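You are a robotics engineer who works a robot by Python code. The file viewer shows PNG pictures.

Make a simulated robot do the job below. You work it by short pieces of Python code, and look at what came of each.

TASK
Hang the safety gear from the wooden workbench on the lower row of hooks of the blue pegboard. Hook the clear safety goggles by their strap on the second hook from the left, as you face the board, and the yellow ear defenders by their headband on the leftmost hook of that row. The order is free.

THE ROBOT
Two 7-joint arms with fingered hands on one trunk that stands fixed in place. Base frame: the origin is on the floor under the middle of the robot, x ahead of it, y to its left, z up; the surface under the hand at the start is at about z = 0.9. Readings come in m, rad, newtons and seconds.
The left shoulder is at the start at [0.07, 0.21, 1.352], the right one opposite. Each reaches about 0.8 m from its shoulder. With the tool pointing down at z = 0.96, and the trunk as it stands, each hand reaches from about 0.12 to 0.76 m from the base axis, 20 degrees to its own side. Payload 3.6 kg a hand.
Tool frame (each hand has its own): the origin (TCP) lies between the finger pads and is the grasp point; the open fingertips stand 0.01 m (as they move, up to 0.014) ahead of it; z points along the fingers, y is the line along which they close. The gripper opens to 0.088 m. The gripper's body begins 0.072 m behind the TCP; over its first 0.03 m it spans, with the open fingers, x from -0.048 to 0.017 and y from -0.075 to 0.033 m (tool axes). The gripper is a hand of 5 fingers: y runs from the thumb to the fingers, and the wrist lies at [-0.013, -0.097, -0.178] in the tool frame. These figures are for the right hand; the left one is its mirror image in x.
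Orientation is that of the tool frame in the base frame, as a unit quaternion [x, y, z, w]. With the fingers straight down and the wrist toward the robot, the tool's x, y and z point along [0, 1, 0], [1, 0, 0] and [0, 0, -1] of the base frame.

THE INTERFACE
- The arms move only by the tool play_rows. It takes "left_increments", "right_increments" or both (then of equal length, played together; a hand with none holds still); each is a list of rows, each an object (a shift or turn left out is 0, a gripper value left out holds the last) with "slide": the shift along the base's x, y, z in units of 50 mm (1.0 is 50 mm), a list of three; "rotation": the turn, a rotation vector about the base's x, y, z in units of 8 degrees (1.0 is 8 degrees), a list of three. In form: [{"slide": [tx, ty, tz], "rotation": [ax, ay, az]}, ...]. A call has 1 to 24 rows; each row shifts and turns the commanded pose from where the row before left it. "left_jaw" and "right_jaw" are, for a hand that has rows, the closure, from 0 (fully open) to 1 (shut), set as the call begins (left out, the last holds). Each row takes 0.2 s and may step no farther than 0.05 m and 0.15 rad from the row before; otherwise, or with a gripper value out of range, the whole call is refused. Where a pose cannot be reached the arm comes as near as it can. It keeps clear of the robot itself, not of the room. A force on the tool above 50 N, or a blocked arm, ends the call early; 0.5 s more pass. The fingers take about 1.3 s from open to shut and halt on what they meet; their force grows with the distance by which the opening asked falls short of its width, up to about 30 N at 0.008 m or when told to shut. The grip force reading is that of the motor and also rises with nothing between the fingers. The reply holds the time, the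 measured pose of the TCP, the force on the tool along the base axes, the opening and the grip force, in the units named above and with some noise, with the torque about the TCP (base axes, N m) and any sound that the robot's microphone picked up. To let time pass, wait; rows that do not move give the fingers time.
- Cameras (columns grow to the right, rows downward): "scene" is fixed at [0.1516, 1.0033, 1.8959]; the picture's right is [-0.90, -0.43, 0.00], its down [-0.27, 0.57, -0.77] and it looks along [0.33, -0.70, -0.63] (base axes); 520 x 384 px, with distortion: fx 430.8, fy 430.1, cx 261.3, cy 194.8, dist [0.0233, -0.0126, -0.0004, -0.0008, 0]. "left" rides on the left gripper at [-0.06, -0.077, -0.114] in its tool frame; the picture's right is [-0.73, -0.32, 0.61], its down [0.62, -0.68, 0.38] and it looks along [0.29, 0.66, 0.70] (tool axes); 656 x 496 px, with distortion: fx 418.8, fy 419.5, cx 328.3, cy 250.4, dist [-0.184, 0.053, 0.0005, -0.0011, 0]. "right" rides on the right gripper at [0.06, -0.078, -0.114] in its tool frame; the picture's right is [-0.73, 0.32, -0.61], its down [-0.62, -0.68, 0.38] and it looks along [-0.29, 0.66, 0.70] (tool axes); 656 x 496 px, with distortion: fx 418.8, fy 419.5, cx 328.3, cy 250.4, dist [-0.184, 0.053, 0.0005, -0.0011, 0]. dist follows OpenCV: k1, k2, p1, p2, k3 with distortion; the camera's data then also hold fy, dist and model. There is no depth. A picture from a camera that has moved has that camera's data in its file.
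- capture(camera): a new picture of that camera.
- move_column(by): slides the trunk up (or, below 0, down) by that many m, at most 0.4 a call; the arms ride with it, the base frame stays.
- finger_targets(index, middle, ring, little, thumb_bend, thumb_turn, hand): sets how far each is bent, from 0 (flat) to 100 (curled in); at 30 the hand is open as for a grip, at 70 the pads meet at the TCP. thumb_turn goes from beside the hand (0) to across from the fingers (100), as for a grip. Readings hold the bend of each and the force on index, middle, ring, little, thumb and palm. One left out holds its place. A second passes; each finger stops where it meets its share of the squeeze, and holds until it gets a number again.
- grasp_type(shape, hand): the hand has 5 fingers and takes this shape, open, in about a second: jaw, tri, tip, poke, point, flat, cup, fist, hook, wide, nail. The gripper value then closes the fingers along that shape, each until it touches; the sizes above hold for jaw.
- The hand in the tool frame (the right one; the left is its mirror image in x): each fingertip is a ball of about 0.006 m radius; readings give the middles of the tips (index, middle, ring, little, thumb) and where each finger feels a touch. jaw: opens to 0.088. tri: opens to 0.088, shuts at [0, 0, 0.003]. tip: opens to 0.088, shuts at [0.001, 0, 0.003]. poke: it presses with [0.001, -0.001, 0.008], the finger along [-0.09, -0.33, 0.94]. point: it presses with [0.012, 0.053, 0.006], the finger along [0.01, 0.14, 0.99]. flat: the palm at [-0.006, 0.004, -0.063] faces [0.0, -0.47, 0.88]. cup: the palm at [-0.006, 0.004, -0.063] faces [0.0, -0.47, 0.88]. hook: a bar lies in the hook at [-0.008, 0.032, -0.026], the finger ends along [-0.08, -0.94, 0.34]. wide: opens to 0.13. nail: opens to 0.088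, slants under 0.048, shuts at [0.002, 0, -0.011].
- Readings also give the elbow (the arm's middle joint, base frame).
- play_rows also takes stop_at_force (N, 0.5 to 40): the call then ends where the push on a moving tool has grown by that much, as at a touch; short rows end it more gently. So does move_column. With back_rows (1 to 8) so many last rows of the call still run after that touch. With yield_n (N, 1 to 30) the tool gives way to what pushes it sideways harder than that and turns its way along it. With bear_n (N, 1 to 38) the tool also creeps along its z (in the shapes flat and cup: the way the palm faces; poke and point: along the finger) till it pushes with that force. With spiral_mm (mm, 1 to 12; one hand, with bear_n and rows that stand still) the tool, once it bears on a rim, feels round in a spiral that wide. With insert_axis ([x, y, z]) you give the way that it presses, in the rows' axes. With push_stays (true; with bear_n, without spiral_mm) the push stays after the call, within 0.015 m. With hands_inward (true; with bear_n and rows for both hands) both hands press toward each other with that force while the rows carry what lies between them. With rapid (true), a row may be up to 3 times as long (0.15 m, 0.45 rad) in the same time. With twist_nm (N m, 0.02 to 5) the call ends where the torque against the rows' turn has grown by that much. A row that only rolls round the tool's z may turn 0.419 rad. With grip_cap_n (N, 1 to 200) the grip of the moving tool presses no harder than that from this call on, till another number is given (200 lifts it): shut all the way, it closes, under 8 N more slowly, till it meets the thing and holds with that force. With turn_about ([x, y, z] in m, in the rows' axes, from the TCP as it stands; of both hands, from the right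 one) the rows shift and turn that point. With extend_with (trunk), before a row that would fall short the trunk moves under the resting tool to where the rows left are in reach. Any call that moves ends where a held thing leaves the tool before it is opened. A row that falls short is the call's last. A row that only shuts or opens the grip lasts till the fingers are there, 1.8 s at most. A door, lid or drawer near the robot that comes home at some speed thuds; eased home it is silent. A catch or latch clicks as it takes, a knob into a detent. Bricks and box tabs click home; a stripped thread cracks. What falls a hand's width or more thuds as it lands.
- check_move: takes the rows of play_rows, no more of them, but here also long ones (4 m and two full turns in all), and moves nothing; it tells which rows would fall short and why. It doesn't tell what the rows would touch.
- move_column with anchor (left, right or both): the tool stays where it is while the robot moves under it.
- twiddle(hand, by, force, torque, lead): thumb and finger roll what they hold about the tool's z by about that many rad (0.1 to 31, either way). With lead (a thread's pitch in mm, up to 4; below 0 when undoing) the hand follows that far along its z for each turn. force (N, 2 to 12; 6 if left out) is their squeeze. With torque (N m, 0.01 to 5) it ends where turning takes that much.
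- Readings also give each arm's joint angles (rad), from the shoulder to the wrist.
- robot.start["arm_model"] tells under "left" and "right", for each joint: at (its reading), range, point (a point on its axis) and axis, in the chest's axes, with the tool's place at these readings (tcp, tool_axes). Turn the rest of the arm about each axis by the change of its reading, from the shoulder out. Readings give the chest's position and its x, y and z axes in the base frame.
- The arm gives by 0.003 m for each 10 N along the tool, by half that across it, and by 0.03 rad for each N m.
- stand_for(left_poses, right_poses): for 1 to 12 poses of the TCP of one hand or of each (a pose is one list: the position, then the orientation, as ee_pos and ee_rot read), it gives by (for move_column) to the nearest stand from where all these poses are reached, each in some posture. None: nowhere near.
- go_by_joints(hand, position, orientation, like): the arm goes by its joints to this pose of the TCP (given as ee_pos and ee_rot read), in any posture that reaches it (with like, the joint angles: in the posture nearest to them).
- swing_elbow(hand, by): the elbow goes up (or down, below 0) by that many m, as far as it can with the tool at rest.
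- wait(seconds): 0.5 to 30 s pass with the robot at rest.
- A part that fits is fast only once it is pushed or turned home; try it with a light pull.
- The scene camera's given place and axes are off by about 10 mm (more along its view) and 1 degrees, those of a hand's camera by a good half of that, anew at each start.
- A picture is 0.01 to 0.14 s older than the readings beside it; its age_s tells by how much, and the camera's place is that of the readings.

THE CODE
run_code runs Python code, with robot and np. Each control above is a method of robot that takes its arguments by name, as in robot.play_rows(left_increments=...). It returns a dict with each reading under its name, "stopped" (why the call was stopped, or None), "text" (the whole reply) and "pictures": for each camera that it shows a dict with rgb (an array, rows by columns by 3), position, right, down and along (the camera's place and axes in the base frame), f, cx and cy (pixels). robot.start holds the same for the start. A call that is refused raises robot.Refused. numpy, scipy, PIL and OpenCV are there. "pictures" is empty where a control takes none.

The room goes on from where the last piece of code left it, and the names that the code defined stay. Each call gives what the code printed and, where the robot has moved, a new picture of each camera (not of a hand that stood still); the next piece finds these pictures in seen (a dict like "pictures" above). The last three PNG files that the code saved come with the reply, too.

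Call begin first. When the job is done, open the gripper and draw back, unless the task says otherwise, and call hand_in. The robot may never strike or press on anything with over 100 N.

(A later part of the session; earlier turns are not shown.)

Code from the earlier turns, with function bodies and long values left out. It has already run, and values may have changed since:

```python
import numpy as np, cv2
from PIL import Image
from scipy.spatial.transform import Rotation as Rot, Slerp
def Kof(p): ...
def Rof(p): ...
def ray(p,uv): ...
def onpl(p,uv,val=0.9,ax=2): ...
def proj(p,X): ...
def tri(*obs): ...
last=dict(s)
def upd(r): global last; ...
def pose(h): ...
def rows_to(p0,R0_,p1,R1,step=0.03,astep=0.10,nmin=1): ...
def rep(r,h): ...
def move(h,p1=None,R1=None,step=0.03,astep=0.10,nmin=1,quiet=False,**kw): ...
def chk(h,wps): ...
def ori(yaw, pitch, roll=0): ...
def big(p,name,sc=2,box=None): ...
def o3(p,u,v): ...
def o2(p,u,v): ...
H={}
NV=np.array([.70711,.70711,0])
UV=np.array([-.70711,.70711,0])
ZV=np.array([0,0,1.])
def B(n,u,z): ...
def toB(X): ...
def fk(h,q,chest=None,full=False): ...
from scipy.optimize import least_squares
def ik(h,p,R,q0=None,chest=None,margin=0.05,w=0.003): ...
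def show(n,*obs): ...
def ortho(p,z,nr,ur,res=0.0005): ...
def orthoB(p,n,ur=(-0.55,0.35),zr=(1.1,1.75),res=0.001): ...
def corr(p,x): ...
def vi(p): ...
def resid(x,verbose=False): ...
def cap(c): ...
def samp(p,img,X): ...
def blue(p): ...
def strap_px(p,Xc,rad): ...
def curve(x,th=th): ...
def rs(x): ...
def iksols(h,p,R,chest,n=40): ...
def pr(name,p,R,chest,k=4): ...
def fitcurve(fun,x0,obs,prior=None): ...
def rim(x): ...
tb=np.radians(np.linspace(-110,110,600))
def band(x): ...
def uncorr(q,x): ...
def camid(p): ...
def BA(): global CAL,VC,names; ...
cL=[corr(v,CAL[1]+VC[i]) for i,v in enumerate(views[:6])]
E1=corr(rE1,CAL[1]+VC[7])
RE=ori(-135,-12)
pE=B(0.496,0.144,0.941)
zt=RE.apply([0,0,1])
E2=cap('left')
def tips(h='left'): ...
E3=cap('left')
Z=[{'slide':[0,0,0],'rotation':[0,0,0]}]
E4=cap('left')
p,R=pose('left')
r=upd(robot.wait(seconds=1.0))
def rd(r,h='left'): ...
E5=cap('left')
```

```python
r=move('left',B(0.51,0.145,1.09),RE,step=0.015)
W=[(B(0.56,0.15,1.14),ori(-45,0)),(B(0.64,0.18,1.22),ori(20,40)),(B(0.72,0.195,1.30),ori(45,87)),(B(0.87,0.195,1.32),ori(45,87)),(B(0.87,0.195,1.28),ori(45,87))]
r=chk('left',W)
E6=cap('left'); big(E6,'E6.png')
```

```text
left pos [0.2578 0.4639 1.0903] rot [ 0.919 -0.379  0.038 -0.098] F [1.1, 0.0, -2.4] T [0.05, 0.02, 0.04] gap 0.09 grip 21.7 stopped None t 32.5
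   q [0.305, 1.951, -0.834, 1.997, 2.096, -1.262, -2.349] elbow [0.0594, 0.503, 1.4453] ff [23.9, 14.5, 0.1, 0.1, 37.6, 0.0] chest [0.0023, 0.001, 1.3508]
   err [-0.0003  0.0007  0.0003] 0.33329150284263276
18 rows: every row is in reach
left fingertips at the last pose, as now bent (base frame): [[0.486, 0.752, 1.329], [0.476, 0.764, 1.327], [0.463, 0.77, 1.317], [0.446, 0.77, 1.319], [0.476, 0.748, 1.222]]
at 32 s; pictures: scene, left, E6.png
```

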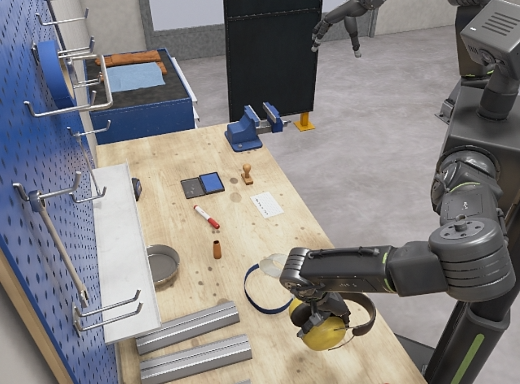

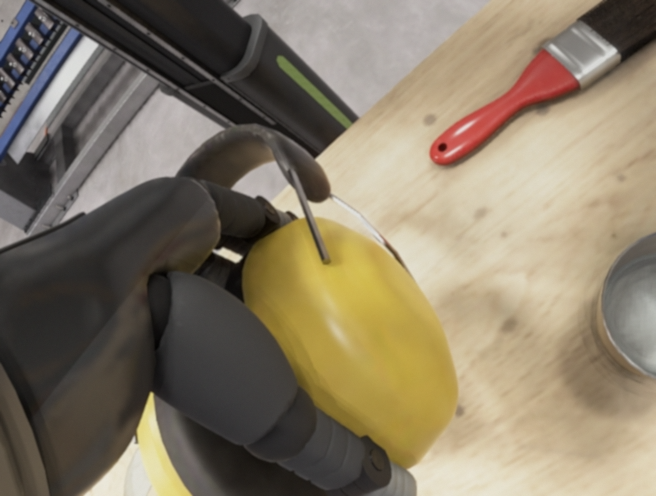

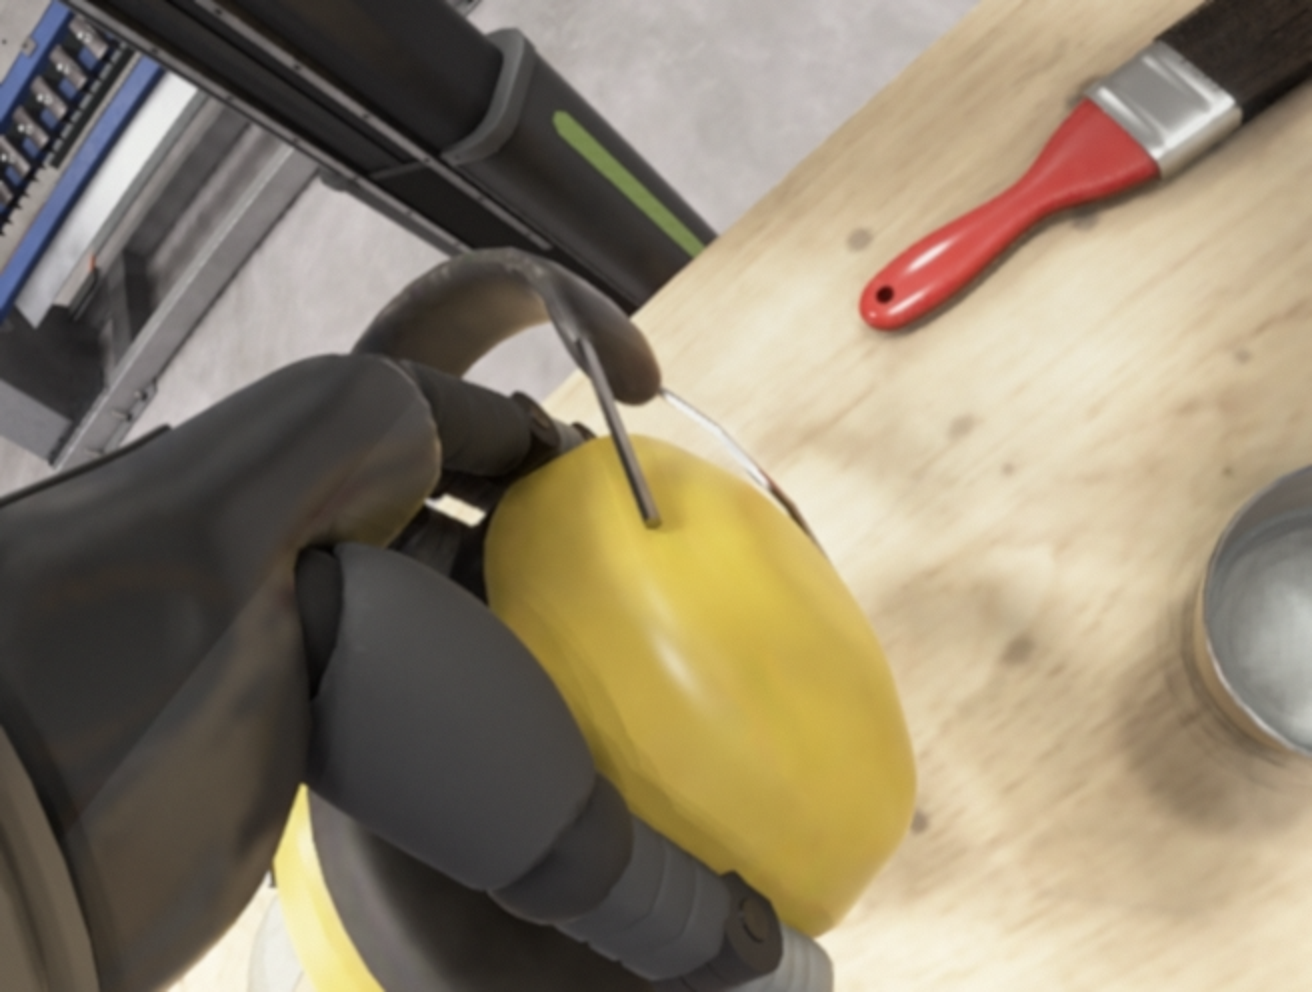

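```python
for w in W[:3]:
    r=move('left',*w,step=0.02,astep=0.08)
    if r['stopped']: break
r=upd(robot.wait(seconds=0.6)); rd(r)
E7=cap('left'); big(E7,'E7.png'); S7=cap('scene'); big(S7,'S.png',3)
```

```text
left pos [0.2903 0.5004 1.1387] rot [ 0.925  0.38   0.002 -0.005] F [-0.5, -0.5, -2.1] T [-0.08, 0.04, -0.01] gap 0.09 grip 21.9 stopped None t 36.9
   q [0.777, 2.105, -1.279, 1.885, 2.573, -0.845, -1.466] elbow [-0.0153, 0.4875, 1.4555] ff [23.1, 15.0, 0.1, 0.1, 37.1, 0.0] chest [0.0015, 0.0019, 1.3529]
   err [ 0.0004 -0.0016 -0.0013] 0.701302525560145
left pos [0.3243 0.5816 1.2202] rot [0.537 0.771 0.281 0.198] F [1.0, 0.7, -2.8] T [-0.06, 0.04, -0.03] gap 0.09 grip 21.9 stopped None t 40.9
   q [1.325, 2.353, -1.703, 2.18, 2.477, 0.209, -0.887] elbow [-0.1204, 0.448, 1.3979] ff [22.3, 15.2, 0.0, 0.1, 37.4, 0.1] chest [0.001, 0.0019, 1.3525]
   err [-0.001   0.0018  0.0002] 0.34920285789281036
left pos [0.3739 0.6484 1.3016] rot [0.278 0.669 0.637 0.263] F [0.2, -0.2, -2.3] T [-0.04, -0.02, -0.01] gap 0.09 grip 22.0 stopped None t 43.8
   q [1.899, 2.077, -2.203, 1.965, 1.972, 1.108, -0.838] elbow [-0.0475, 0.4916, 1.2944] ff [21.9, 15.1, 0.0, 0.0, 37.5, 0.1] chest [0.0036, 0.0033, 1.3537]
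   err [0.0027 0.0014 0.0016] 0.19059140663378316
clock: 44.4
left_ee_pos: [0.3742, 0.6484, 1.3013]
left_ee_rot: [0.28, 0.67, 0.635, 0.264]
left_contact_force: [-0.5, -0.1, -2.2]
left_mean force: [-0.16, -0.23, -2.21]
left_torque: [-0.05, -0.04, 0.0]
left_finger_gap: 0.09
left_grasp_force: 21.1
left_shape: wide
left_bend: [32.0, 32.0, 41.0, 42.0, 34.0, 96.0]
left_finger forces: [21.9, 15.1, 0.1, 0.0, 37.4, 0.0]
left_fingertips: [[-0.0061, 0.0489, 0.0017], [0.01, 0.0468, 0.0033], [0.0232, 0.0371, -0.0002], [0.0349, 0.039, -0.0119], [-0.0021, -0.0575, -0.0005]]
left_touch: [[-0.0059, 0.0427, -0.0124], [0.0093, 0.0446, 0.0037], -, -, [-0.003, -0.046, -0.0181]]
left_joint angles: [1.899, 2.077, -2.203, 1.965, 1.974, 1.107, -0.84]
left_elbow: [-0.0475, 0.4916, 1.2944]
at 44 s; pictures: scene, left, E7.png, S.png
```

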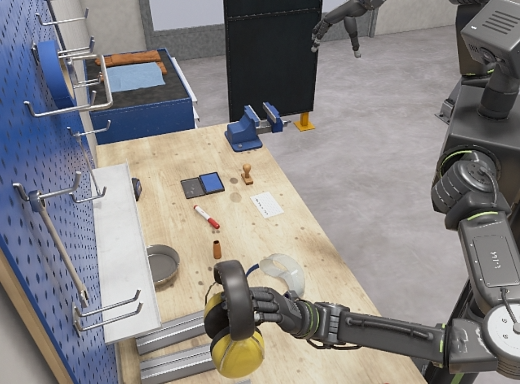

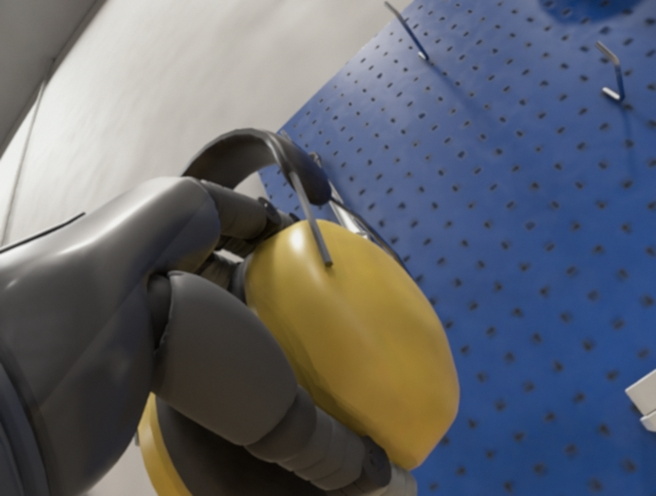

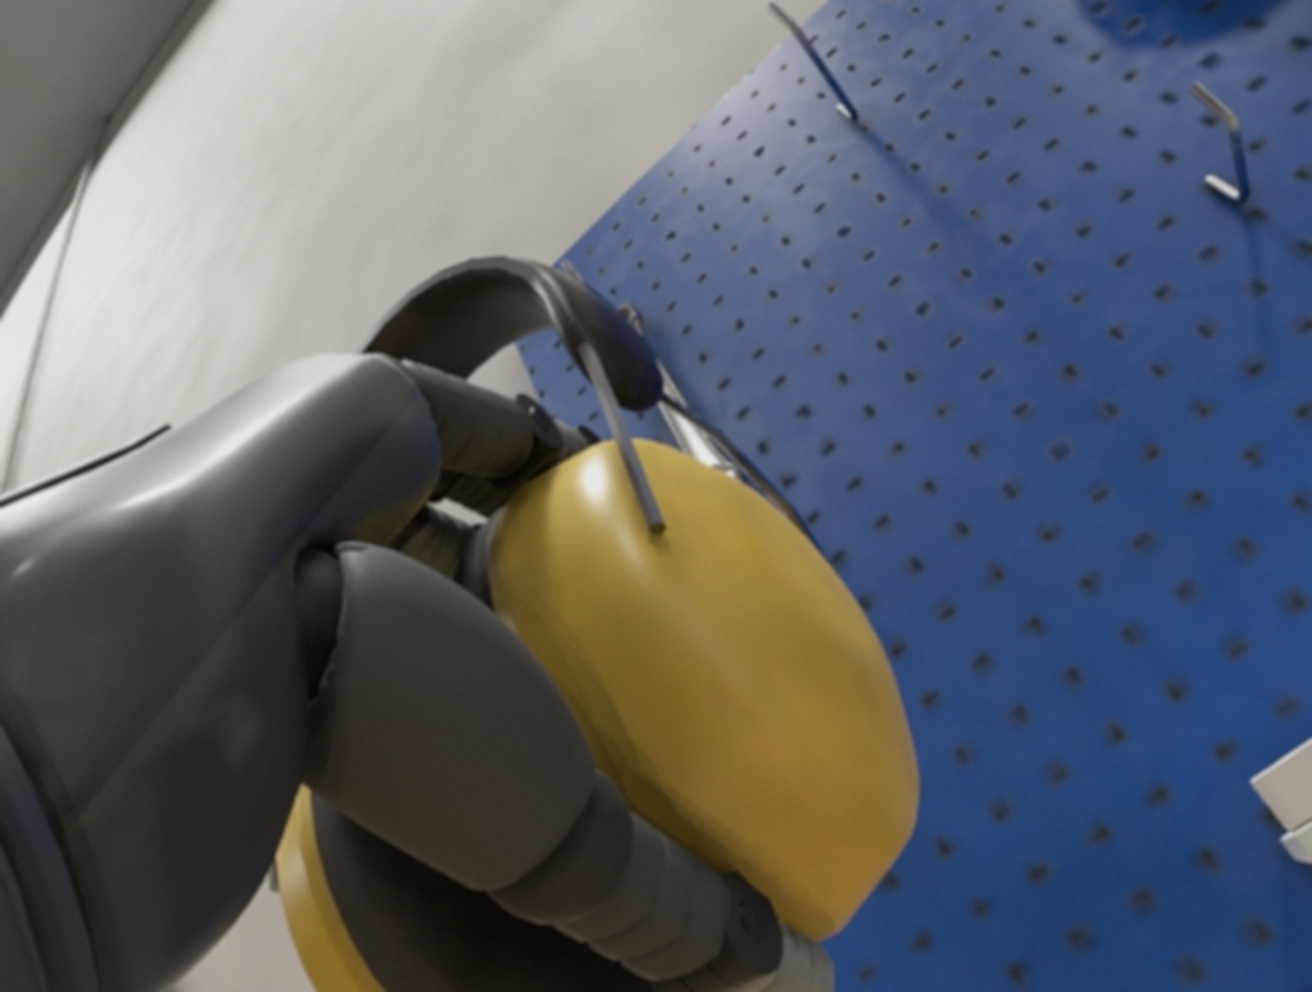

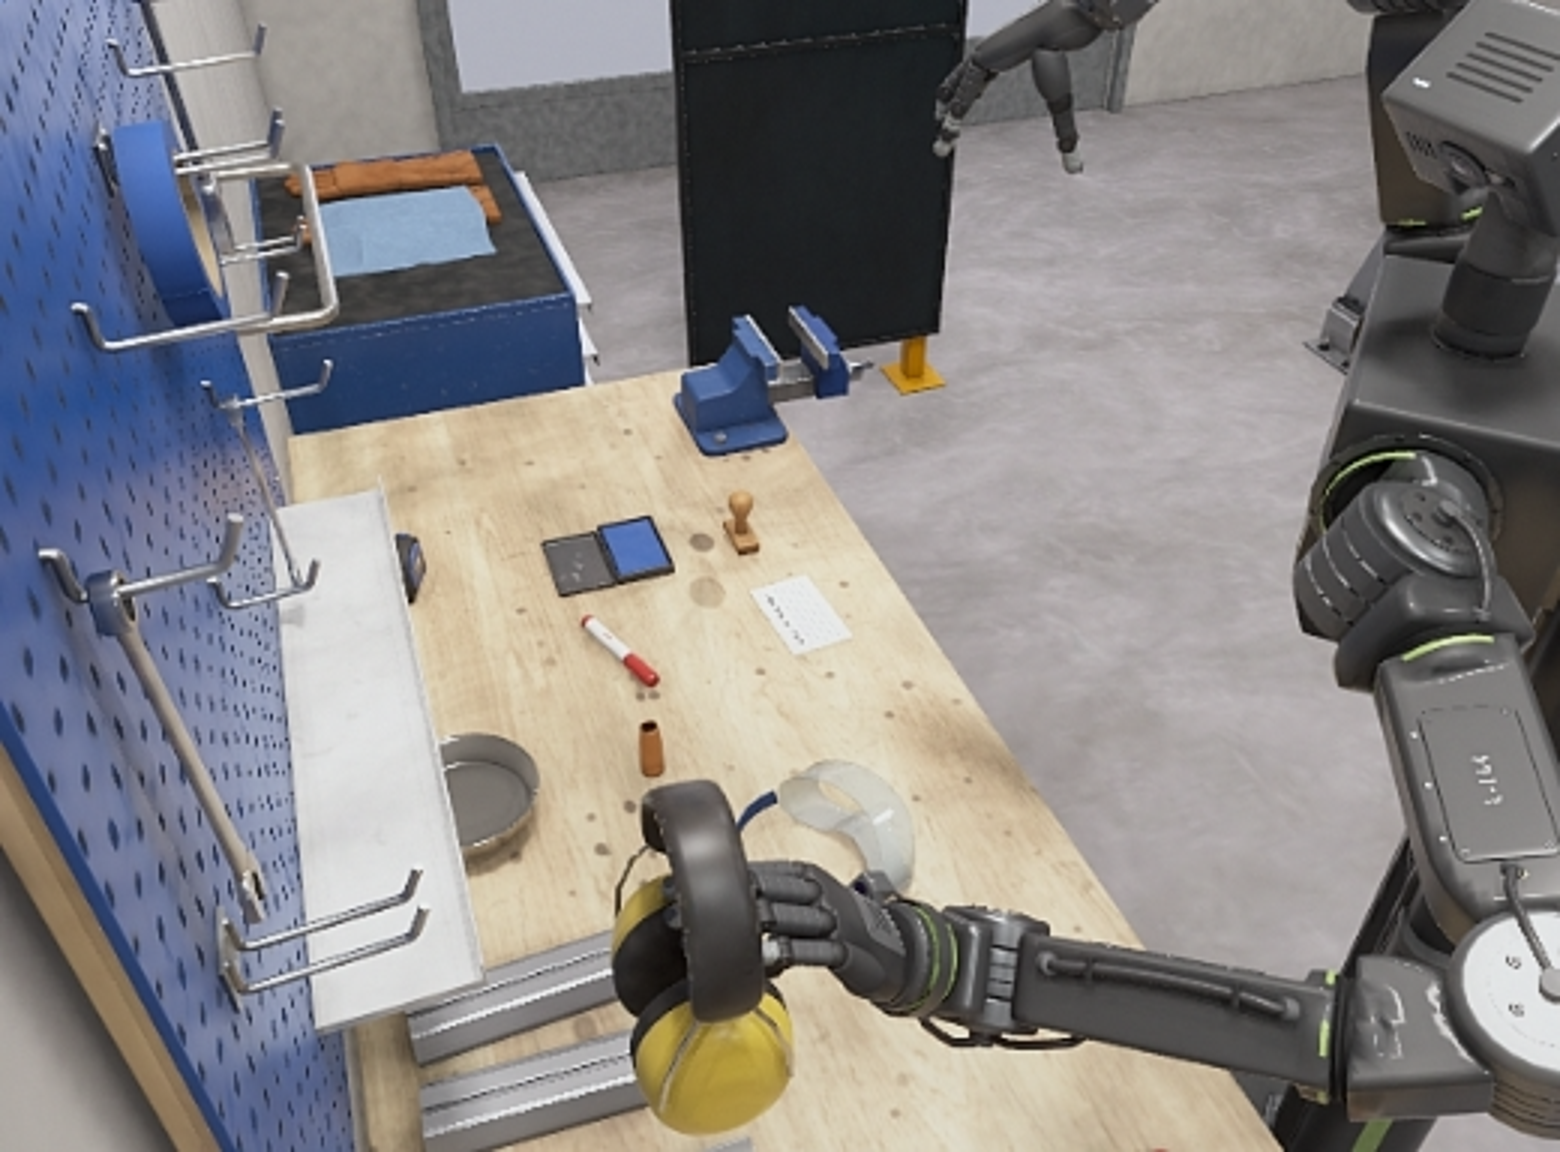

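```python
c10,s10=np.cos(np.radians(10)),np.sin(np.radians(10))
Ro0=np.array([-UV,-c10*NV-s10*ZV,s10*NV-c10*ZV]).T; po0=B(0.496,0.1152,0.941)
toO=lambda X:(X-po0)@Ro0
jn=toO(show('jn',o2(E1,812,472),o2(E2,755,458),o2(E3,590,349),o2(cL[5],945,529)))
jf=toO(show('jf',o2(E2,800,498),o2(E3,662,408),o2(cL[3],1183,872)))
we=toO(show('we',o2(E1,881,579),o2(E2,841,618),o2(E3,640,514),o2(cL[5],775,522)))
print(jn,jf,we)
def bandO(c,dr=0,t=tb): return np.c_[(0.0547+dr)*np.sin(t),0.079+(0.058+dr)*np.cos(t),np.full(len(t),c)]
def rimO(b): t=np.linspace(0,2*np.pi,200); return np.c_[np.full(200,b),0.049*np.cos(t),0.041*np.sin(t)]
def overlay(p,curves,name,sc=2,box=None,every=6):
    im=cv2.resize(p['rgb'],None,fx=sc,fy=sc,interpolation=cv2.INTER_CUBIC)
    cols=[(255,0,0),(0,255,0),(0,255,255),(255,0,255),(255,128,0),(255,255,255)]
    for i,C in enumerate(curves):
        C=np.atleast_2d(C)
        for q in proj(p,C[::every] if len(C)>20 else C):
            if np.all(np.abs(q)<3000): cv2.circle(im,tuple(np.round((q+.5)*sc-.5).astype(int)),1 if len(C)>20 else 3,cols[i%6],-1)
    if box: im=im[box[1]*sc:box[3]*sc,box[0]*sc:box[2]*sc]
    Image.fromarray(im).save(name)
hookD=np.array([H[k] for k in ('dR_tip','dR_bend','dR_root','dL_tip','dL_bend','dL_root')]); hookS=np.array([H[k] for k in ('s_tip','s_bend','s_root','s_top')])
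overlay(E2,[po0+bandO(-0.016)@Ro0.T,po0+bandO(0.016)@Ro0.T,po0+rimO(-0.0273)@Ro0.T],'o1.png')
big(S7,'S.png',8,(185,245,305,384))
```

```text
jn [0.1841 0.4212 0.9402] B [0.428  0.1676 0.9402] res [0.475  0.3247 0.4498 0.4308]
jf [0.1877 0.4239 0.9141] B [0.4324 0.1671 0.9141] res [0.4903 0.6516 1.1366]
we [0.223  0.4637 0.97  ] B [0.4856 0.1702 0.97  ] res [0.454  0.261  0.7694 0.6426]
[-0.0524  0.0671 -0.0111] [-0.0519  0.0673  0.0155] [-0.055   0.0052 -0.0304]
at 44 s; pictures: o1.png, S.png
```

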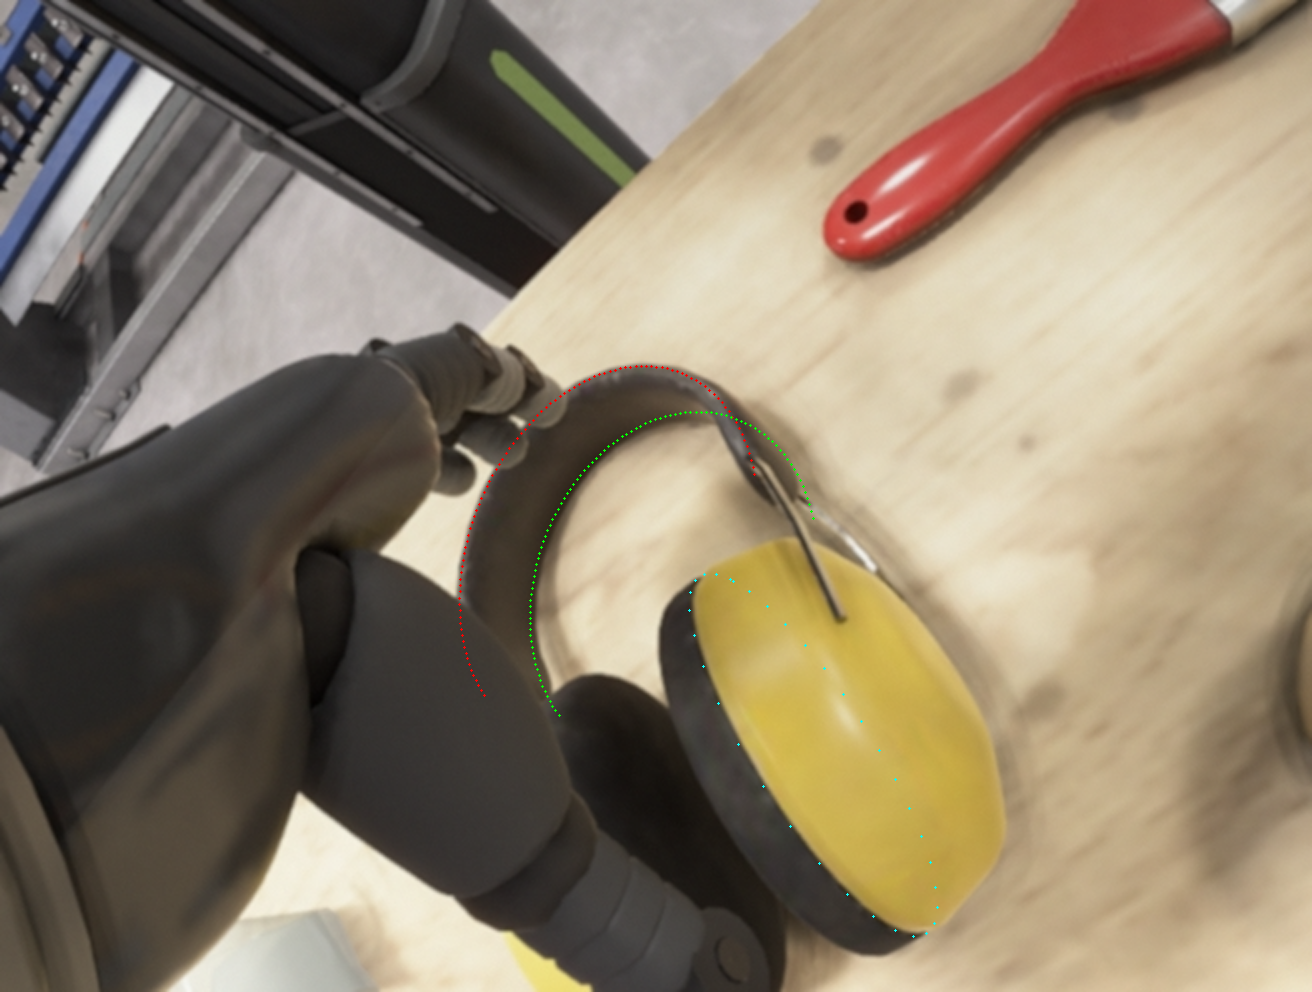

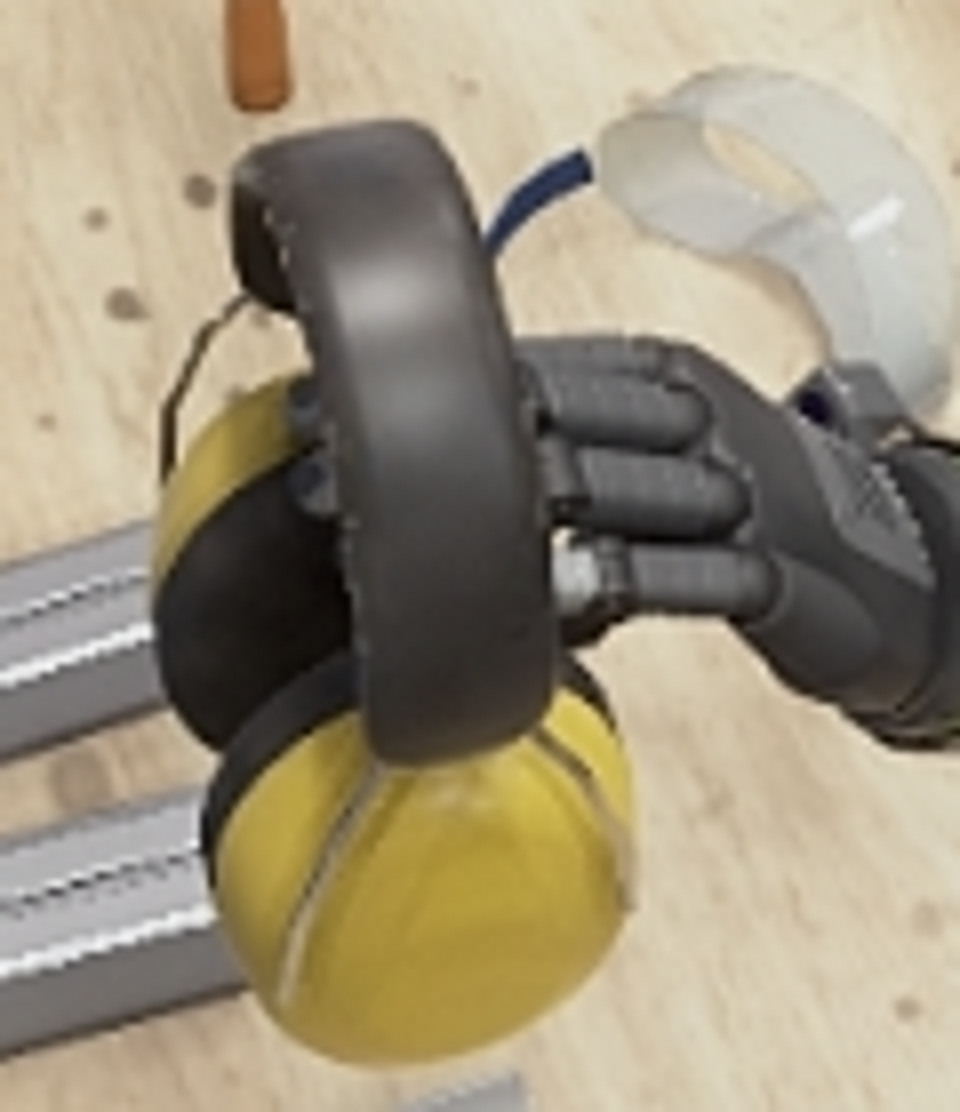

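```python
def o8(u,v,x0,y0,k=8): return np.array([x0+(u+.5)/k-.5,y0+(v+.5)/k-.5])
mir=np.array([-1,1,1]); wf=we*[1,1,0]+[0,0,0.0344]
h2=lambda u,v:np.array([(u+.5)/2-.5,(v+.5)/2-.5])
cor=[(E7,we,h2(657,528),1),(E7,jn,h2(585,346),1),(E7,jf,h2(662,397),1),(E7,we*mir,h2(274,888),.3),
 (S7,jf*mir,o8(383,765,185,245),1),(S7,jn*mir,o8(533,730,185,245),1),(S7,wf*mir,o8(285,1005,185,245),1),(S7,we*mir,o8(630,908,185,245),1),(S7,jf,o8(250,297,185,245),1)]
pt,Rt=pose('left')
def rs(x):
    R=Rt*Rot.from_rotvec(x[3:]); p=pt+Rt.apply(x[:3])
    return np.concatenate([(proj(c,p+R.apply(X))[0]-uv)*w for c,X,uv,w in cor])
so=least_squares(rs,[0.028,0,0,0,0,0],x_scale=0.01); print(so.x,np.degrees(so.x[3:]),so.fun.round(1))
oT,oR=so.x[:3],Rot.from_rotvec(so.x[3:])
def objpose():
    pt,Rt=pose('left'); return pt+Rt.apply(oT),Rt*oR
po,Ro=objpose(); print('centre',toB(po),'axes b,a,c',toB(Ro.as_matrix().T))
apexO=np.array([0,0.132,0.002]); print('apex inner',toB(po+Ro.apply(apexO)))
def ov(pL,pS):
    po,Ro=objpose(); cs=[po+Ro.apply(bandO(-0.0155)),po+Ro.apply(bandO(0.0195)),po+Ro.apply(rimO(-0.0273)),po+Ro.apply(rimO(0.0273)),hookD,hookS]
    overlay(pL,cs,'o1.png'); overlay(pS,cs,'o2.png',5,(40,230,300,384))
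ov(E7,S7)
```

```text
[ 0.0236 -0.0058 -0.0002 -0.0893 -0.0601 -0.0371] [-5.1172 -3.4453 -2.1231] [-0.4 -0.4  0.   2.5 -0.3  0.9  2.3  0.4  0.5 -1.6  0.4 -1.2  0.3 -3.4 -0.2 -2.   1.6 -1.4]
centre [0.7227 0.2175 1.2956] axes b,a,c [[ 0.0642  0.9973 -0.0358]
 [-0.0336  0.038   0.9987]
 [ 0.9974 -0.063   0.0359]]
apex inner [0.7202 0.2224 1.4275]
at 44 s; pictures: o1.png, o2.png
```

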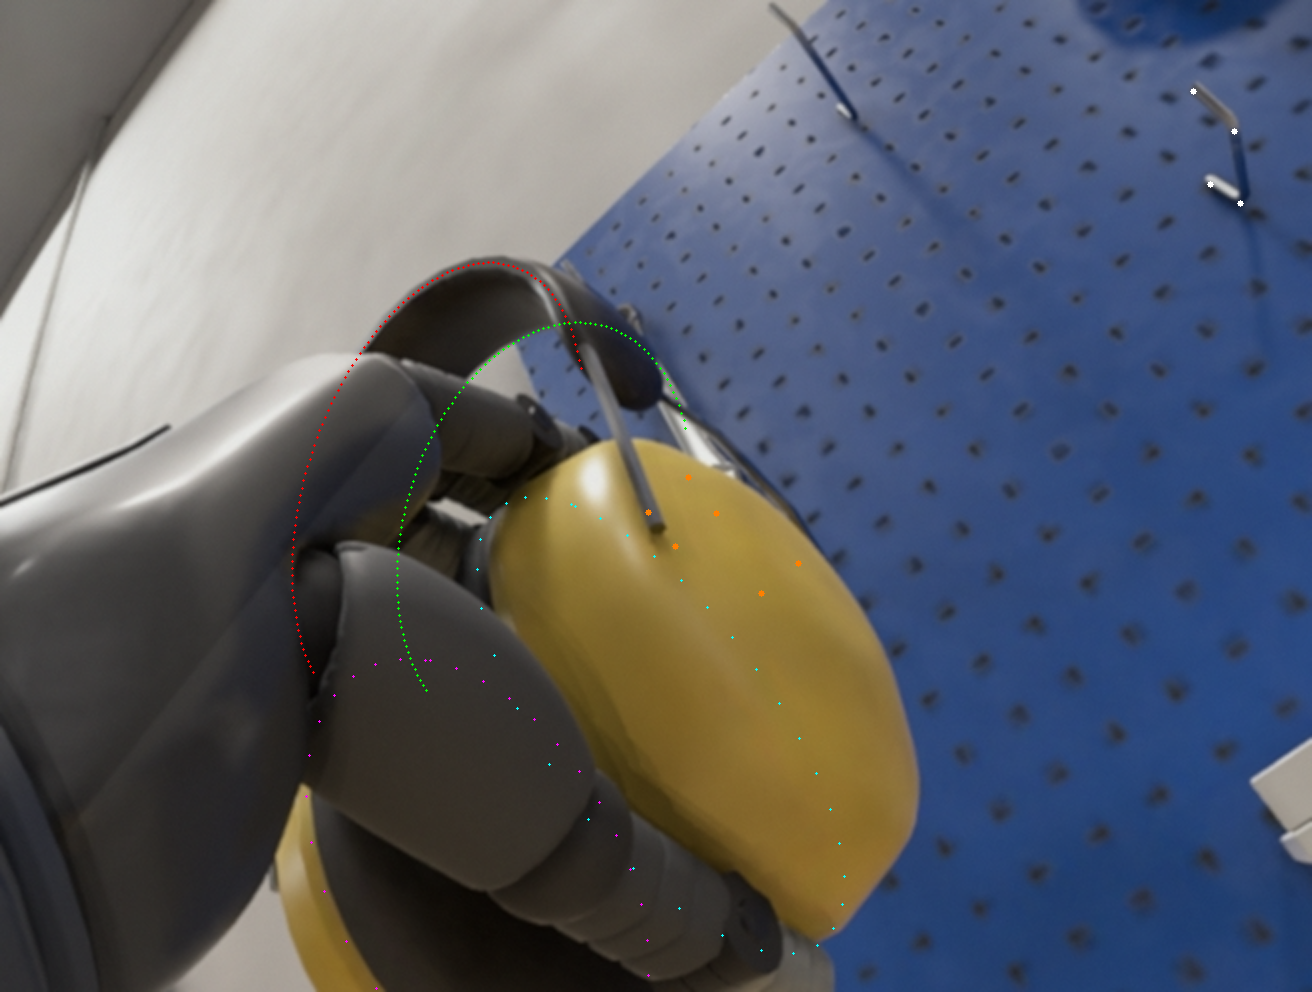

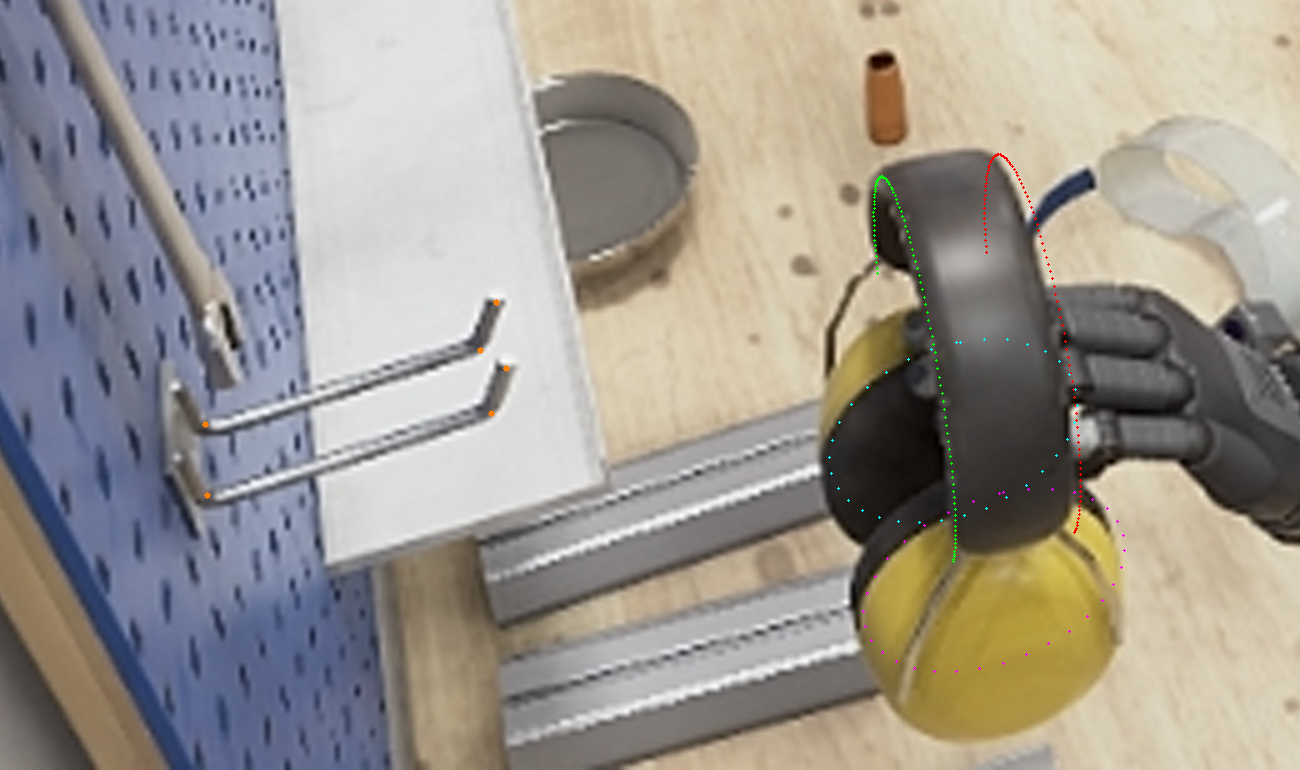

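```python
RoT=Rot.from_matrix(np.array([UV,ZV,NV]).T); RtE=RoT*oR.inv()
def tcpE(n,u,z): return B(n,u,z)-RoT.apply(apexO)-RtE.apply(oT)
print(toB(tcpE(0.877,0.218,1.424)))
r=chk('left',[(tcpE(0.81,0.218,1.454),RtE),(tcpE(0.877,0.218,1.454),RtE),(tcpE(0.877,0.218,1.42),RtE)])
r=move('left',tcpE(0.81,0.218,1.454),RtE,step=0.01,astep=0.03)
r=upd(robot.wait(seconds=0.5)); rd(r)
po,Ro=objpose(); print('apex inner',toB(po+Ro.apply(apexO)))
E8=cap('left'); S8=cap('scene'); ov(E8,S8)
```

```text
[0.8771 0.1943 1.2968]
3 rows: every row is in reach
left fingertips at the last pose, as now bent (base frame): [[0.491, 0.756, 1.341], [0.481, 0.768, 1.34], [0.467, 0.773, 1.332], [0.451, 0.772, 1.334], [0.477, 0.752, 1.236]]
left pos [0.4338 0.7091 1.3273] rot [0.274 0.686 0.636 0.224] F [0.3, 0.0, -2.4] T [-0.03, -0.04, 0.0] gap 0.09 grip 21.9 stopped None t 47.4
   q [1.969, 1.85, -2.185, 1.67, 2.126, 1.019, -0.867] elbow [0.02, 0.511, 1.3139] ff [21.9, 14.9, 0.0, 0.1, 37.1, 0.0] chest [0.0023, 0.0028, 1.3545]
   err [-0.0017 -0.0011  0.0005] 0.3301671626307256
clock: 47.9
left_ee_pos: [0.4333, 0.709, 1.3276]
left_ee_rot: [0.274, 0.686, 0.636, 0.224]
left_contact_force: [0.7, 0.4, -2.9]
left_mean force: [-0.25, -0.09, -2.91]
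left_torque: [-0.06, -0.05, 0.02]
left_finger_gap: 0.09
left_grasp_force: 22.3
left_shape: wide
left_bend: [32.0, 32.0, 41.0, 42.0, 34.0, 96.0]
left_finger forces: [21.8, 15.0, 0.0, 0.1, 37.1, 0.1]
left_fingertips: [[-0.0061, 0.0489, 0.0017], [0.01, 0.0468, 0.0033], [0.0232, 0.0371, -0.0002], [0.0349, 0.039, -0.0119], [-0.0021, -0.0575, -0.0005]]
left_touch: [[-0.0063, 0.0437, -0.0129], [0.0089, 0.0452, 0.0041], -, -, [-0.0027, -0.0459, -0.0177]]
left_joint angles: [1.969, 1.852, -2.185, 1.672, 2.126, 1.018, -0.869]
left_elbow: [0.0186, 0.5135, 1.3121]
apex inner [0.8079 0.2185 1.4548]
at 48 s; pictures: scene, left, o1.png, o2.png
```

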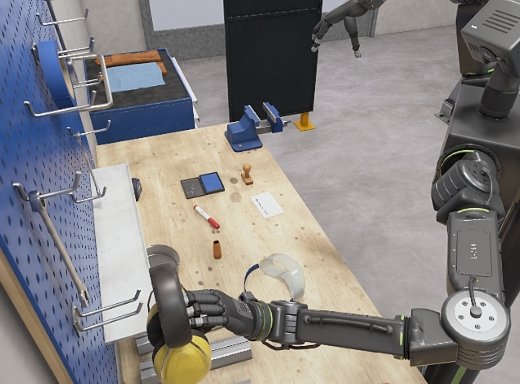

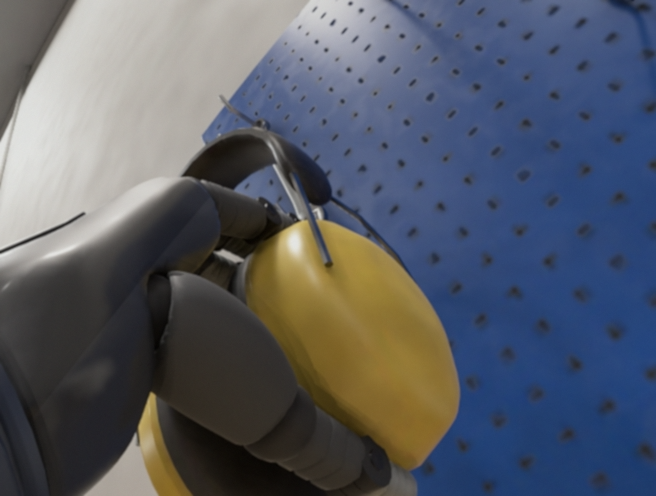

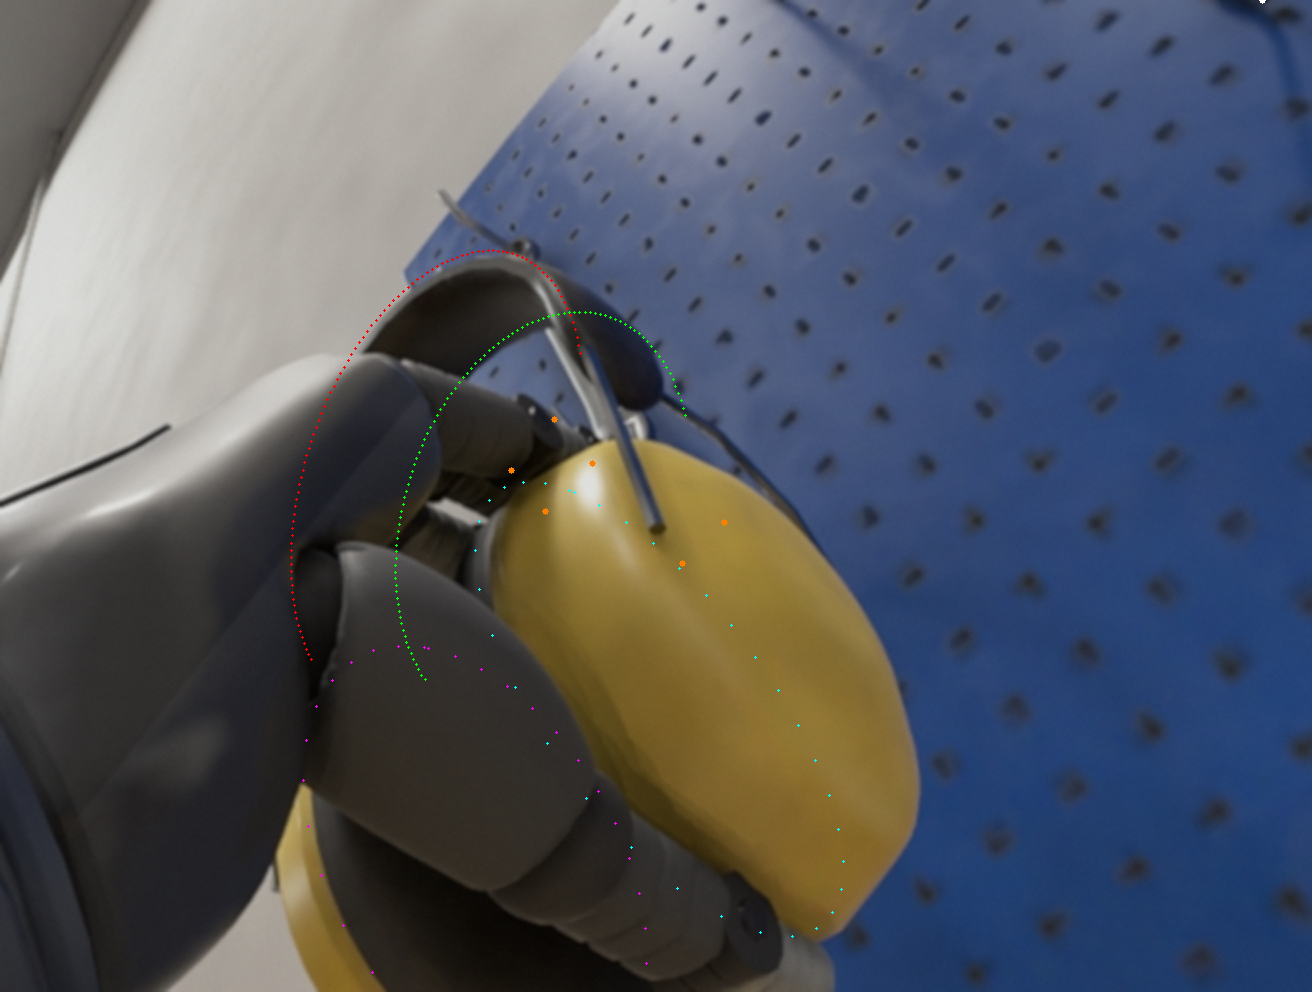

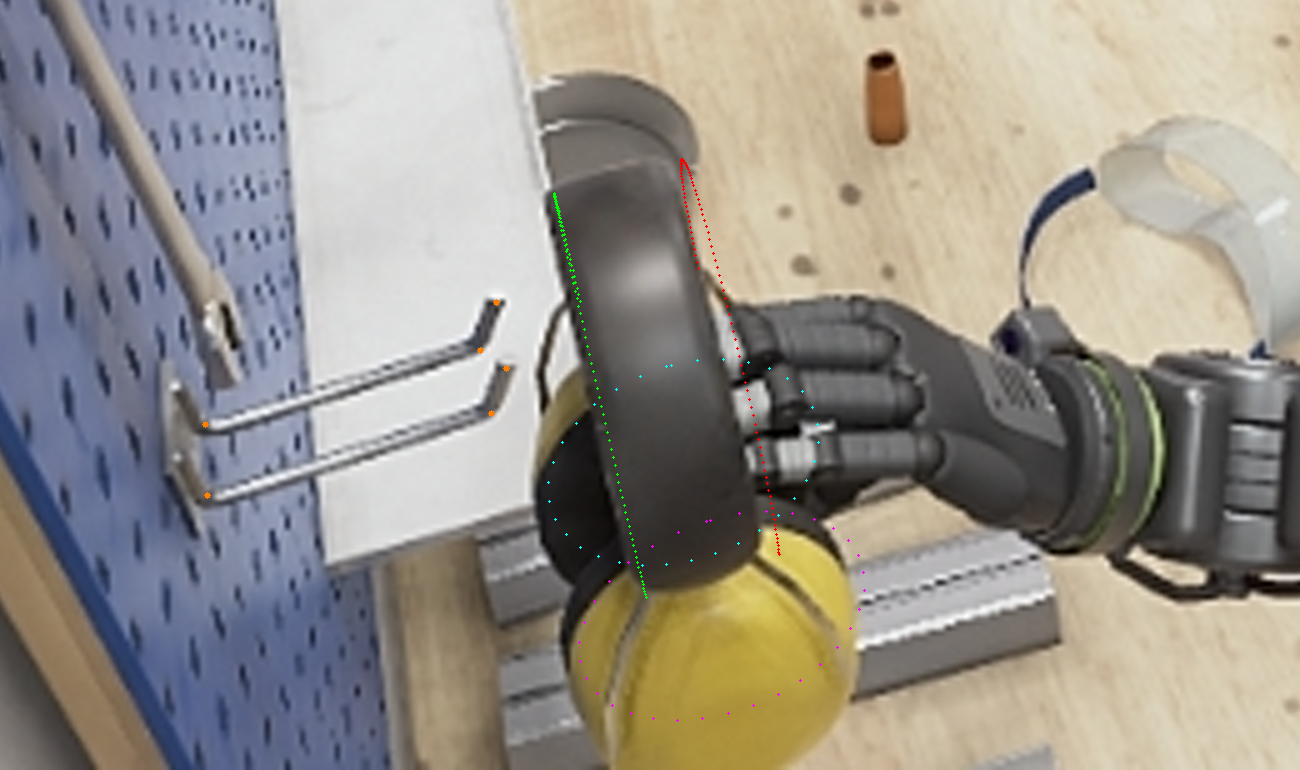

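```python
r=move('left',tcpE(0.872,0.218,1.454),RtE,step=0.005,astep=0.03,stop_at_force=3)
r=upd(robot.wait(seconds=0.5)); rd(r)
po,Ro=objpose(); print('apex inner',toB(po+Ro.apply(apexO)))
E9=cap('left'); S9=cap('scene'); ov(E9,S9)
```

```text
left pos [0.4807 0.7536 1.3255] rot [0.274 0.685 0.637 0.224] F [0.4, -0.6, -2.5] T [-0.04, -0.04, 0.03] gap 0.09 grip 21.6 stopped None t 51.2
   q [1.977, 1.616, -2.309, 1.34, 2.169, 1.026, -0.658] elbow [0.0872, 0.5174, 1.3403] ff [21.8, 14.9, 0.0, 0.1, 36.9, 0.1] chest [0.0027, 0.0029, 1.3549]
   err [ 0.0014 -0.0005 -0.0013] 0.3010460966608664
clock: 51.7
left_ee_pos: [0.4807, 0.7537, 1.3255]
left_ee_rot: [0.274, 0.686, 0.636, 0.223]
left_contact_force: [0.8, 1.2, -1.3]
left_mean force: [-0.07, 0.16, -2.08]
left_torque: [-0.01, -0.04, -0.01]
left_finger_gap: 0.09
left_grasp_force: 22.1
left_shape: wide
left_bend: [32.0, 32.0, 41.0, 42.0, 34.0, 96.0]
left_finger forces: [21.7, 15.1, 0.0, 0.0, 37.0, 0.1]
left_fingertips: [[-0.0061, 0.0489, 0.0017], [0.01, 0.0468, 0.0033], [0.0232, 0.0371, -0.0002], [0.0349, 0.039, -0.0119], [-0.0021, -0.0575, -0.0005]]
left_touch: [[-0.0062, 0.0435, -0.0123], [0.0088, 0.0441, 0.0043], -, -, [-0.0031, -0.0461, -0.0176]]
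left_joint angles: [1.977, 1.614, -2.309, 1.34, 2.169, 1.026, -0.66]
left_elbow: [0.0872, 0.5174, 1.3403]
apex inner [0.8731 0.2164 1.4527]
at 52 s; pictures: scene, left, o1.png, o2.png
```

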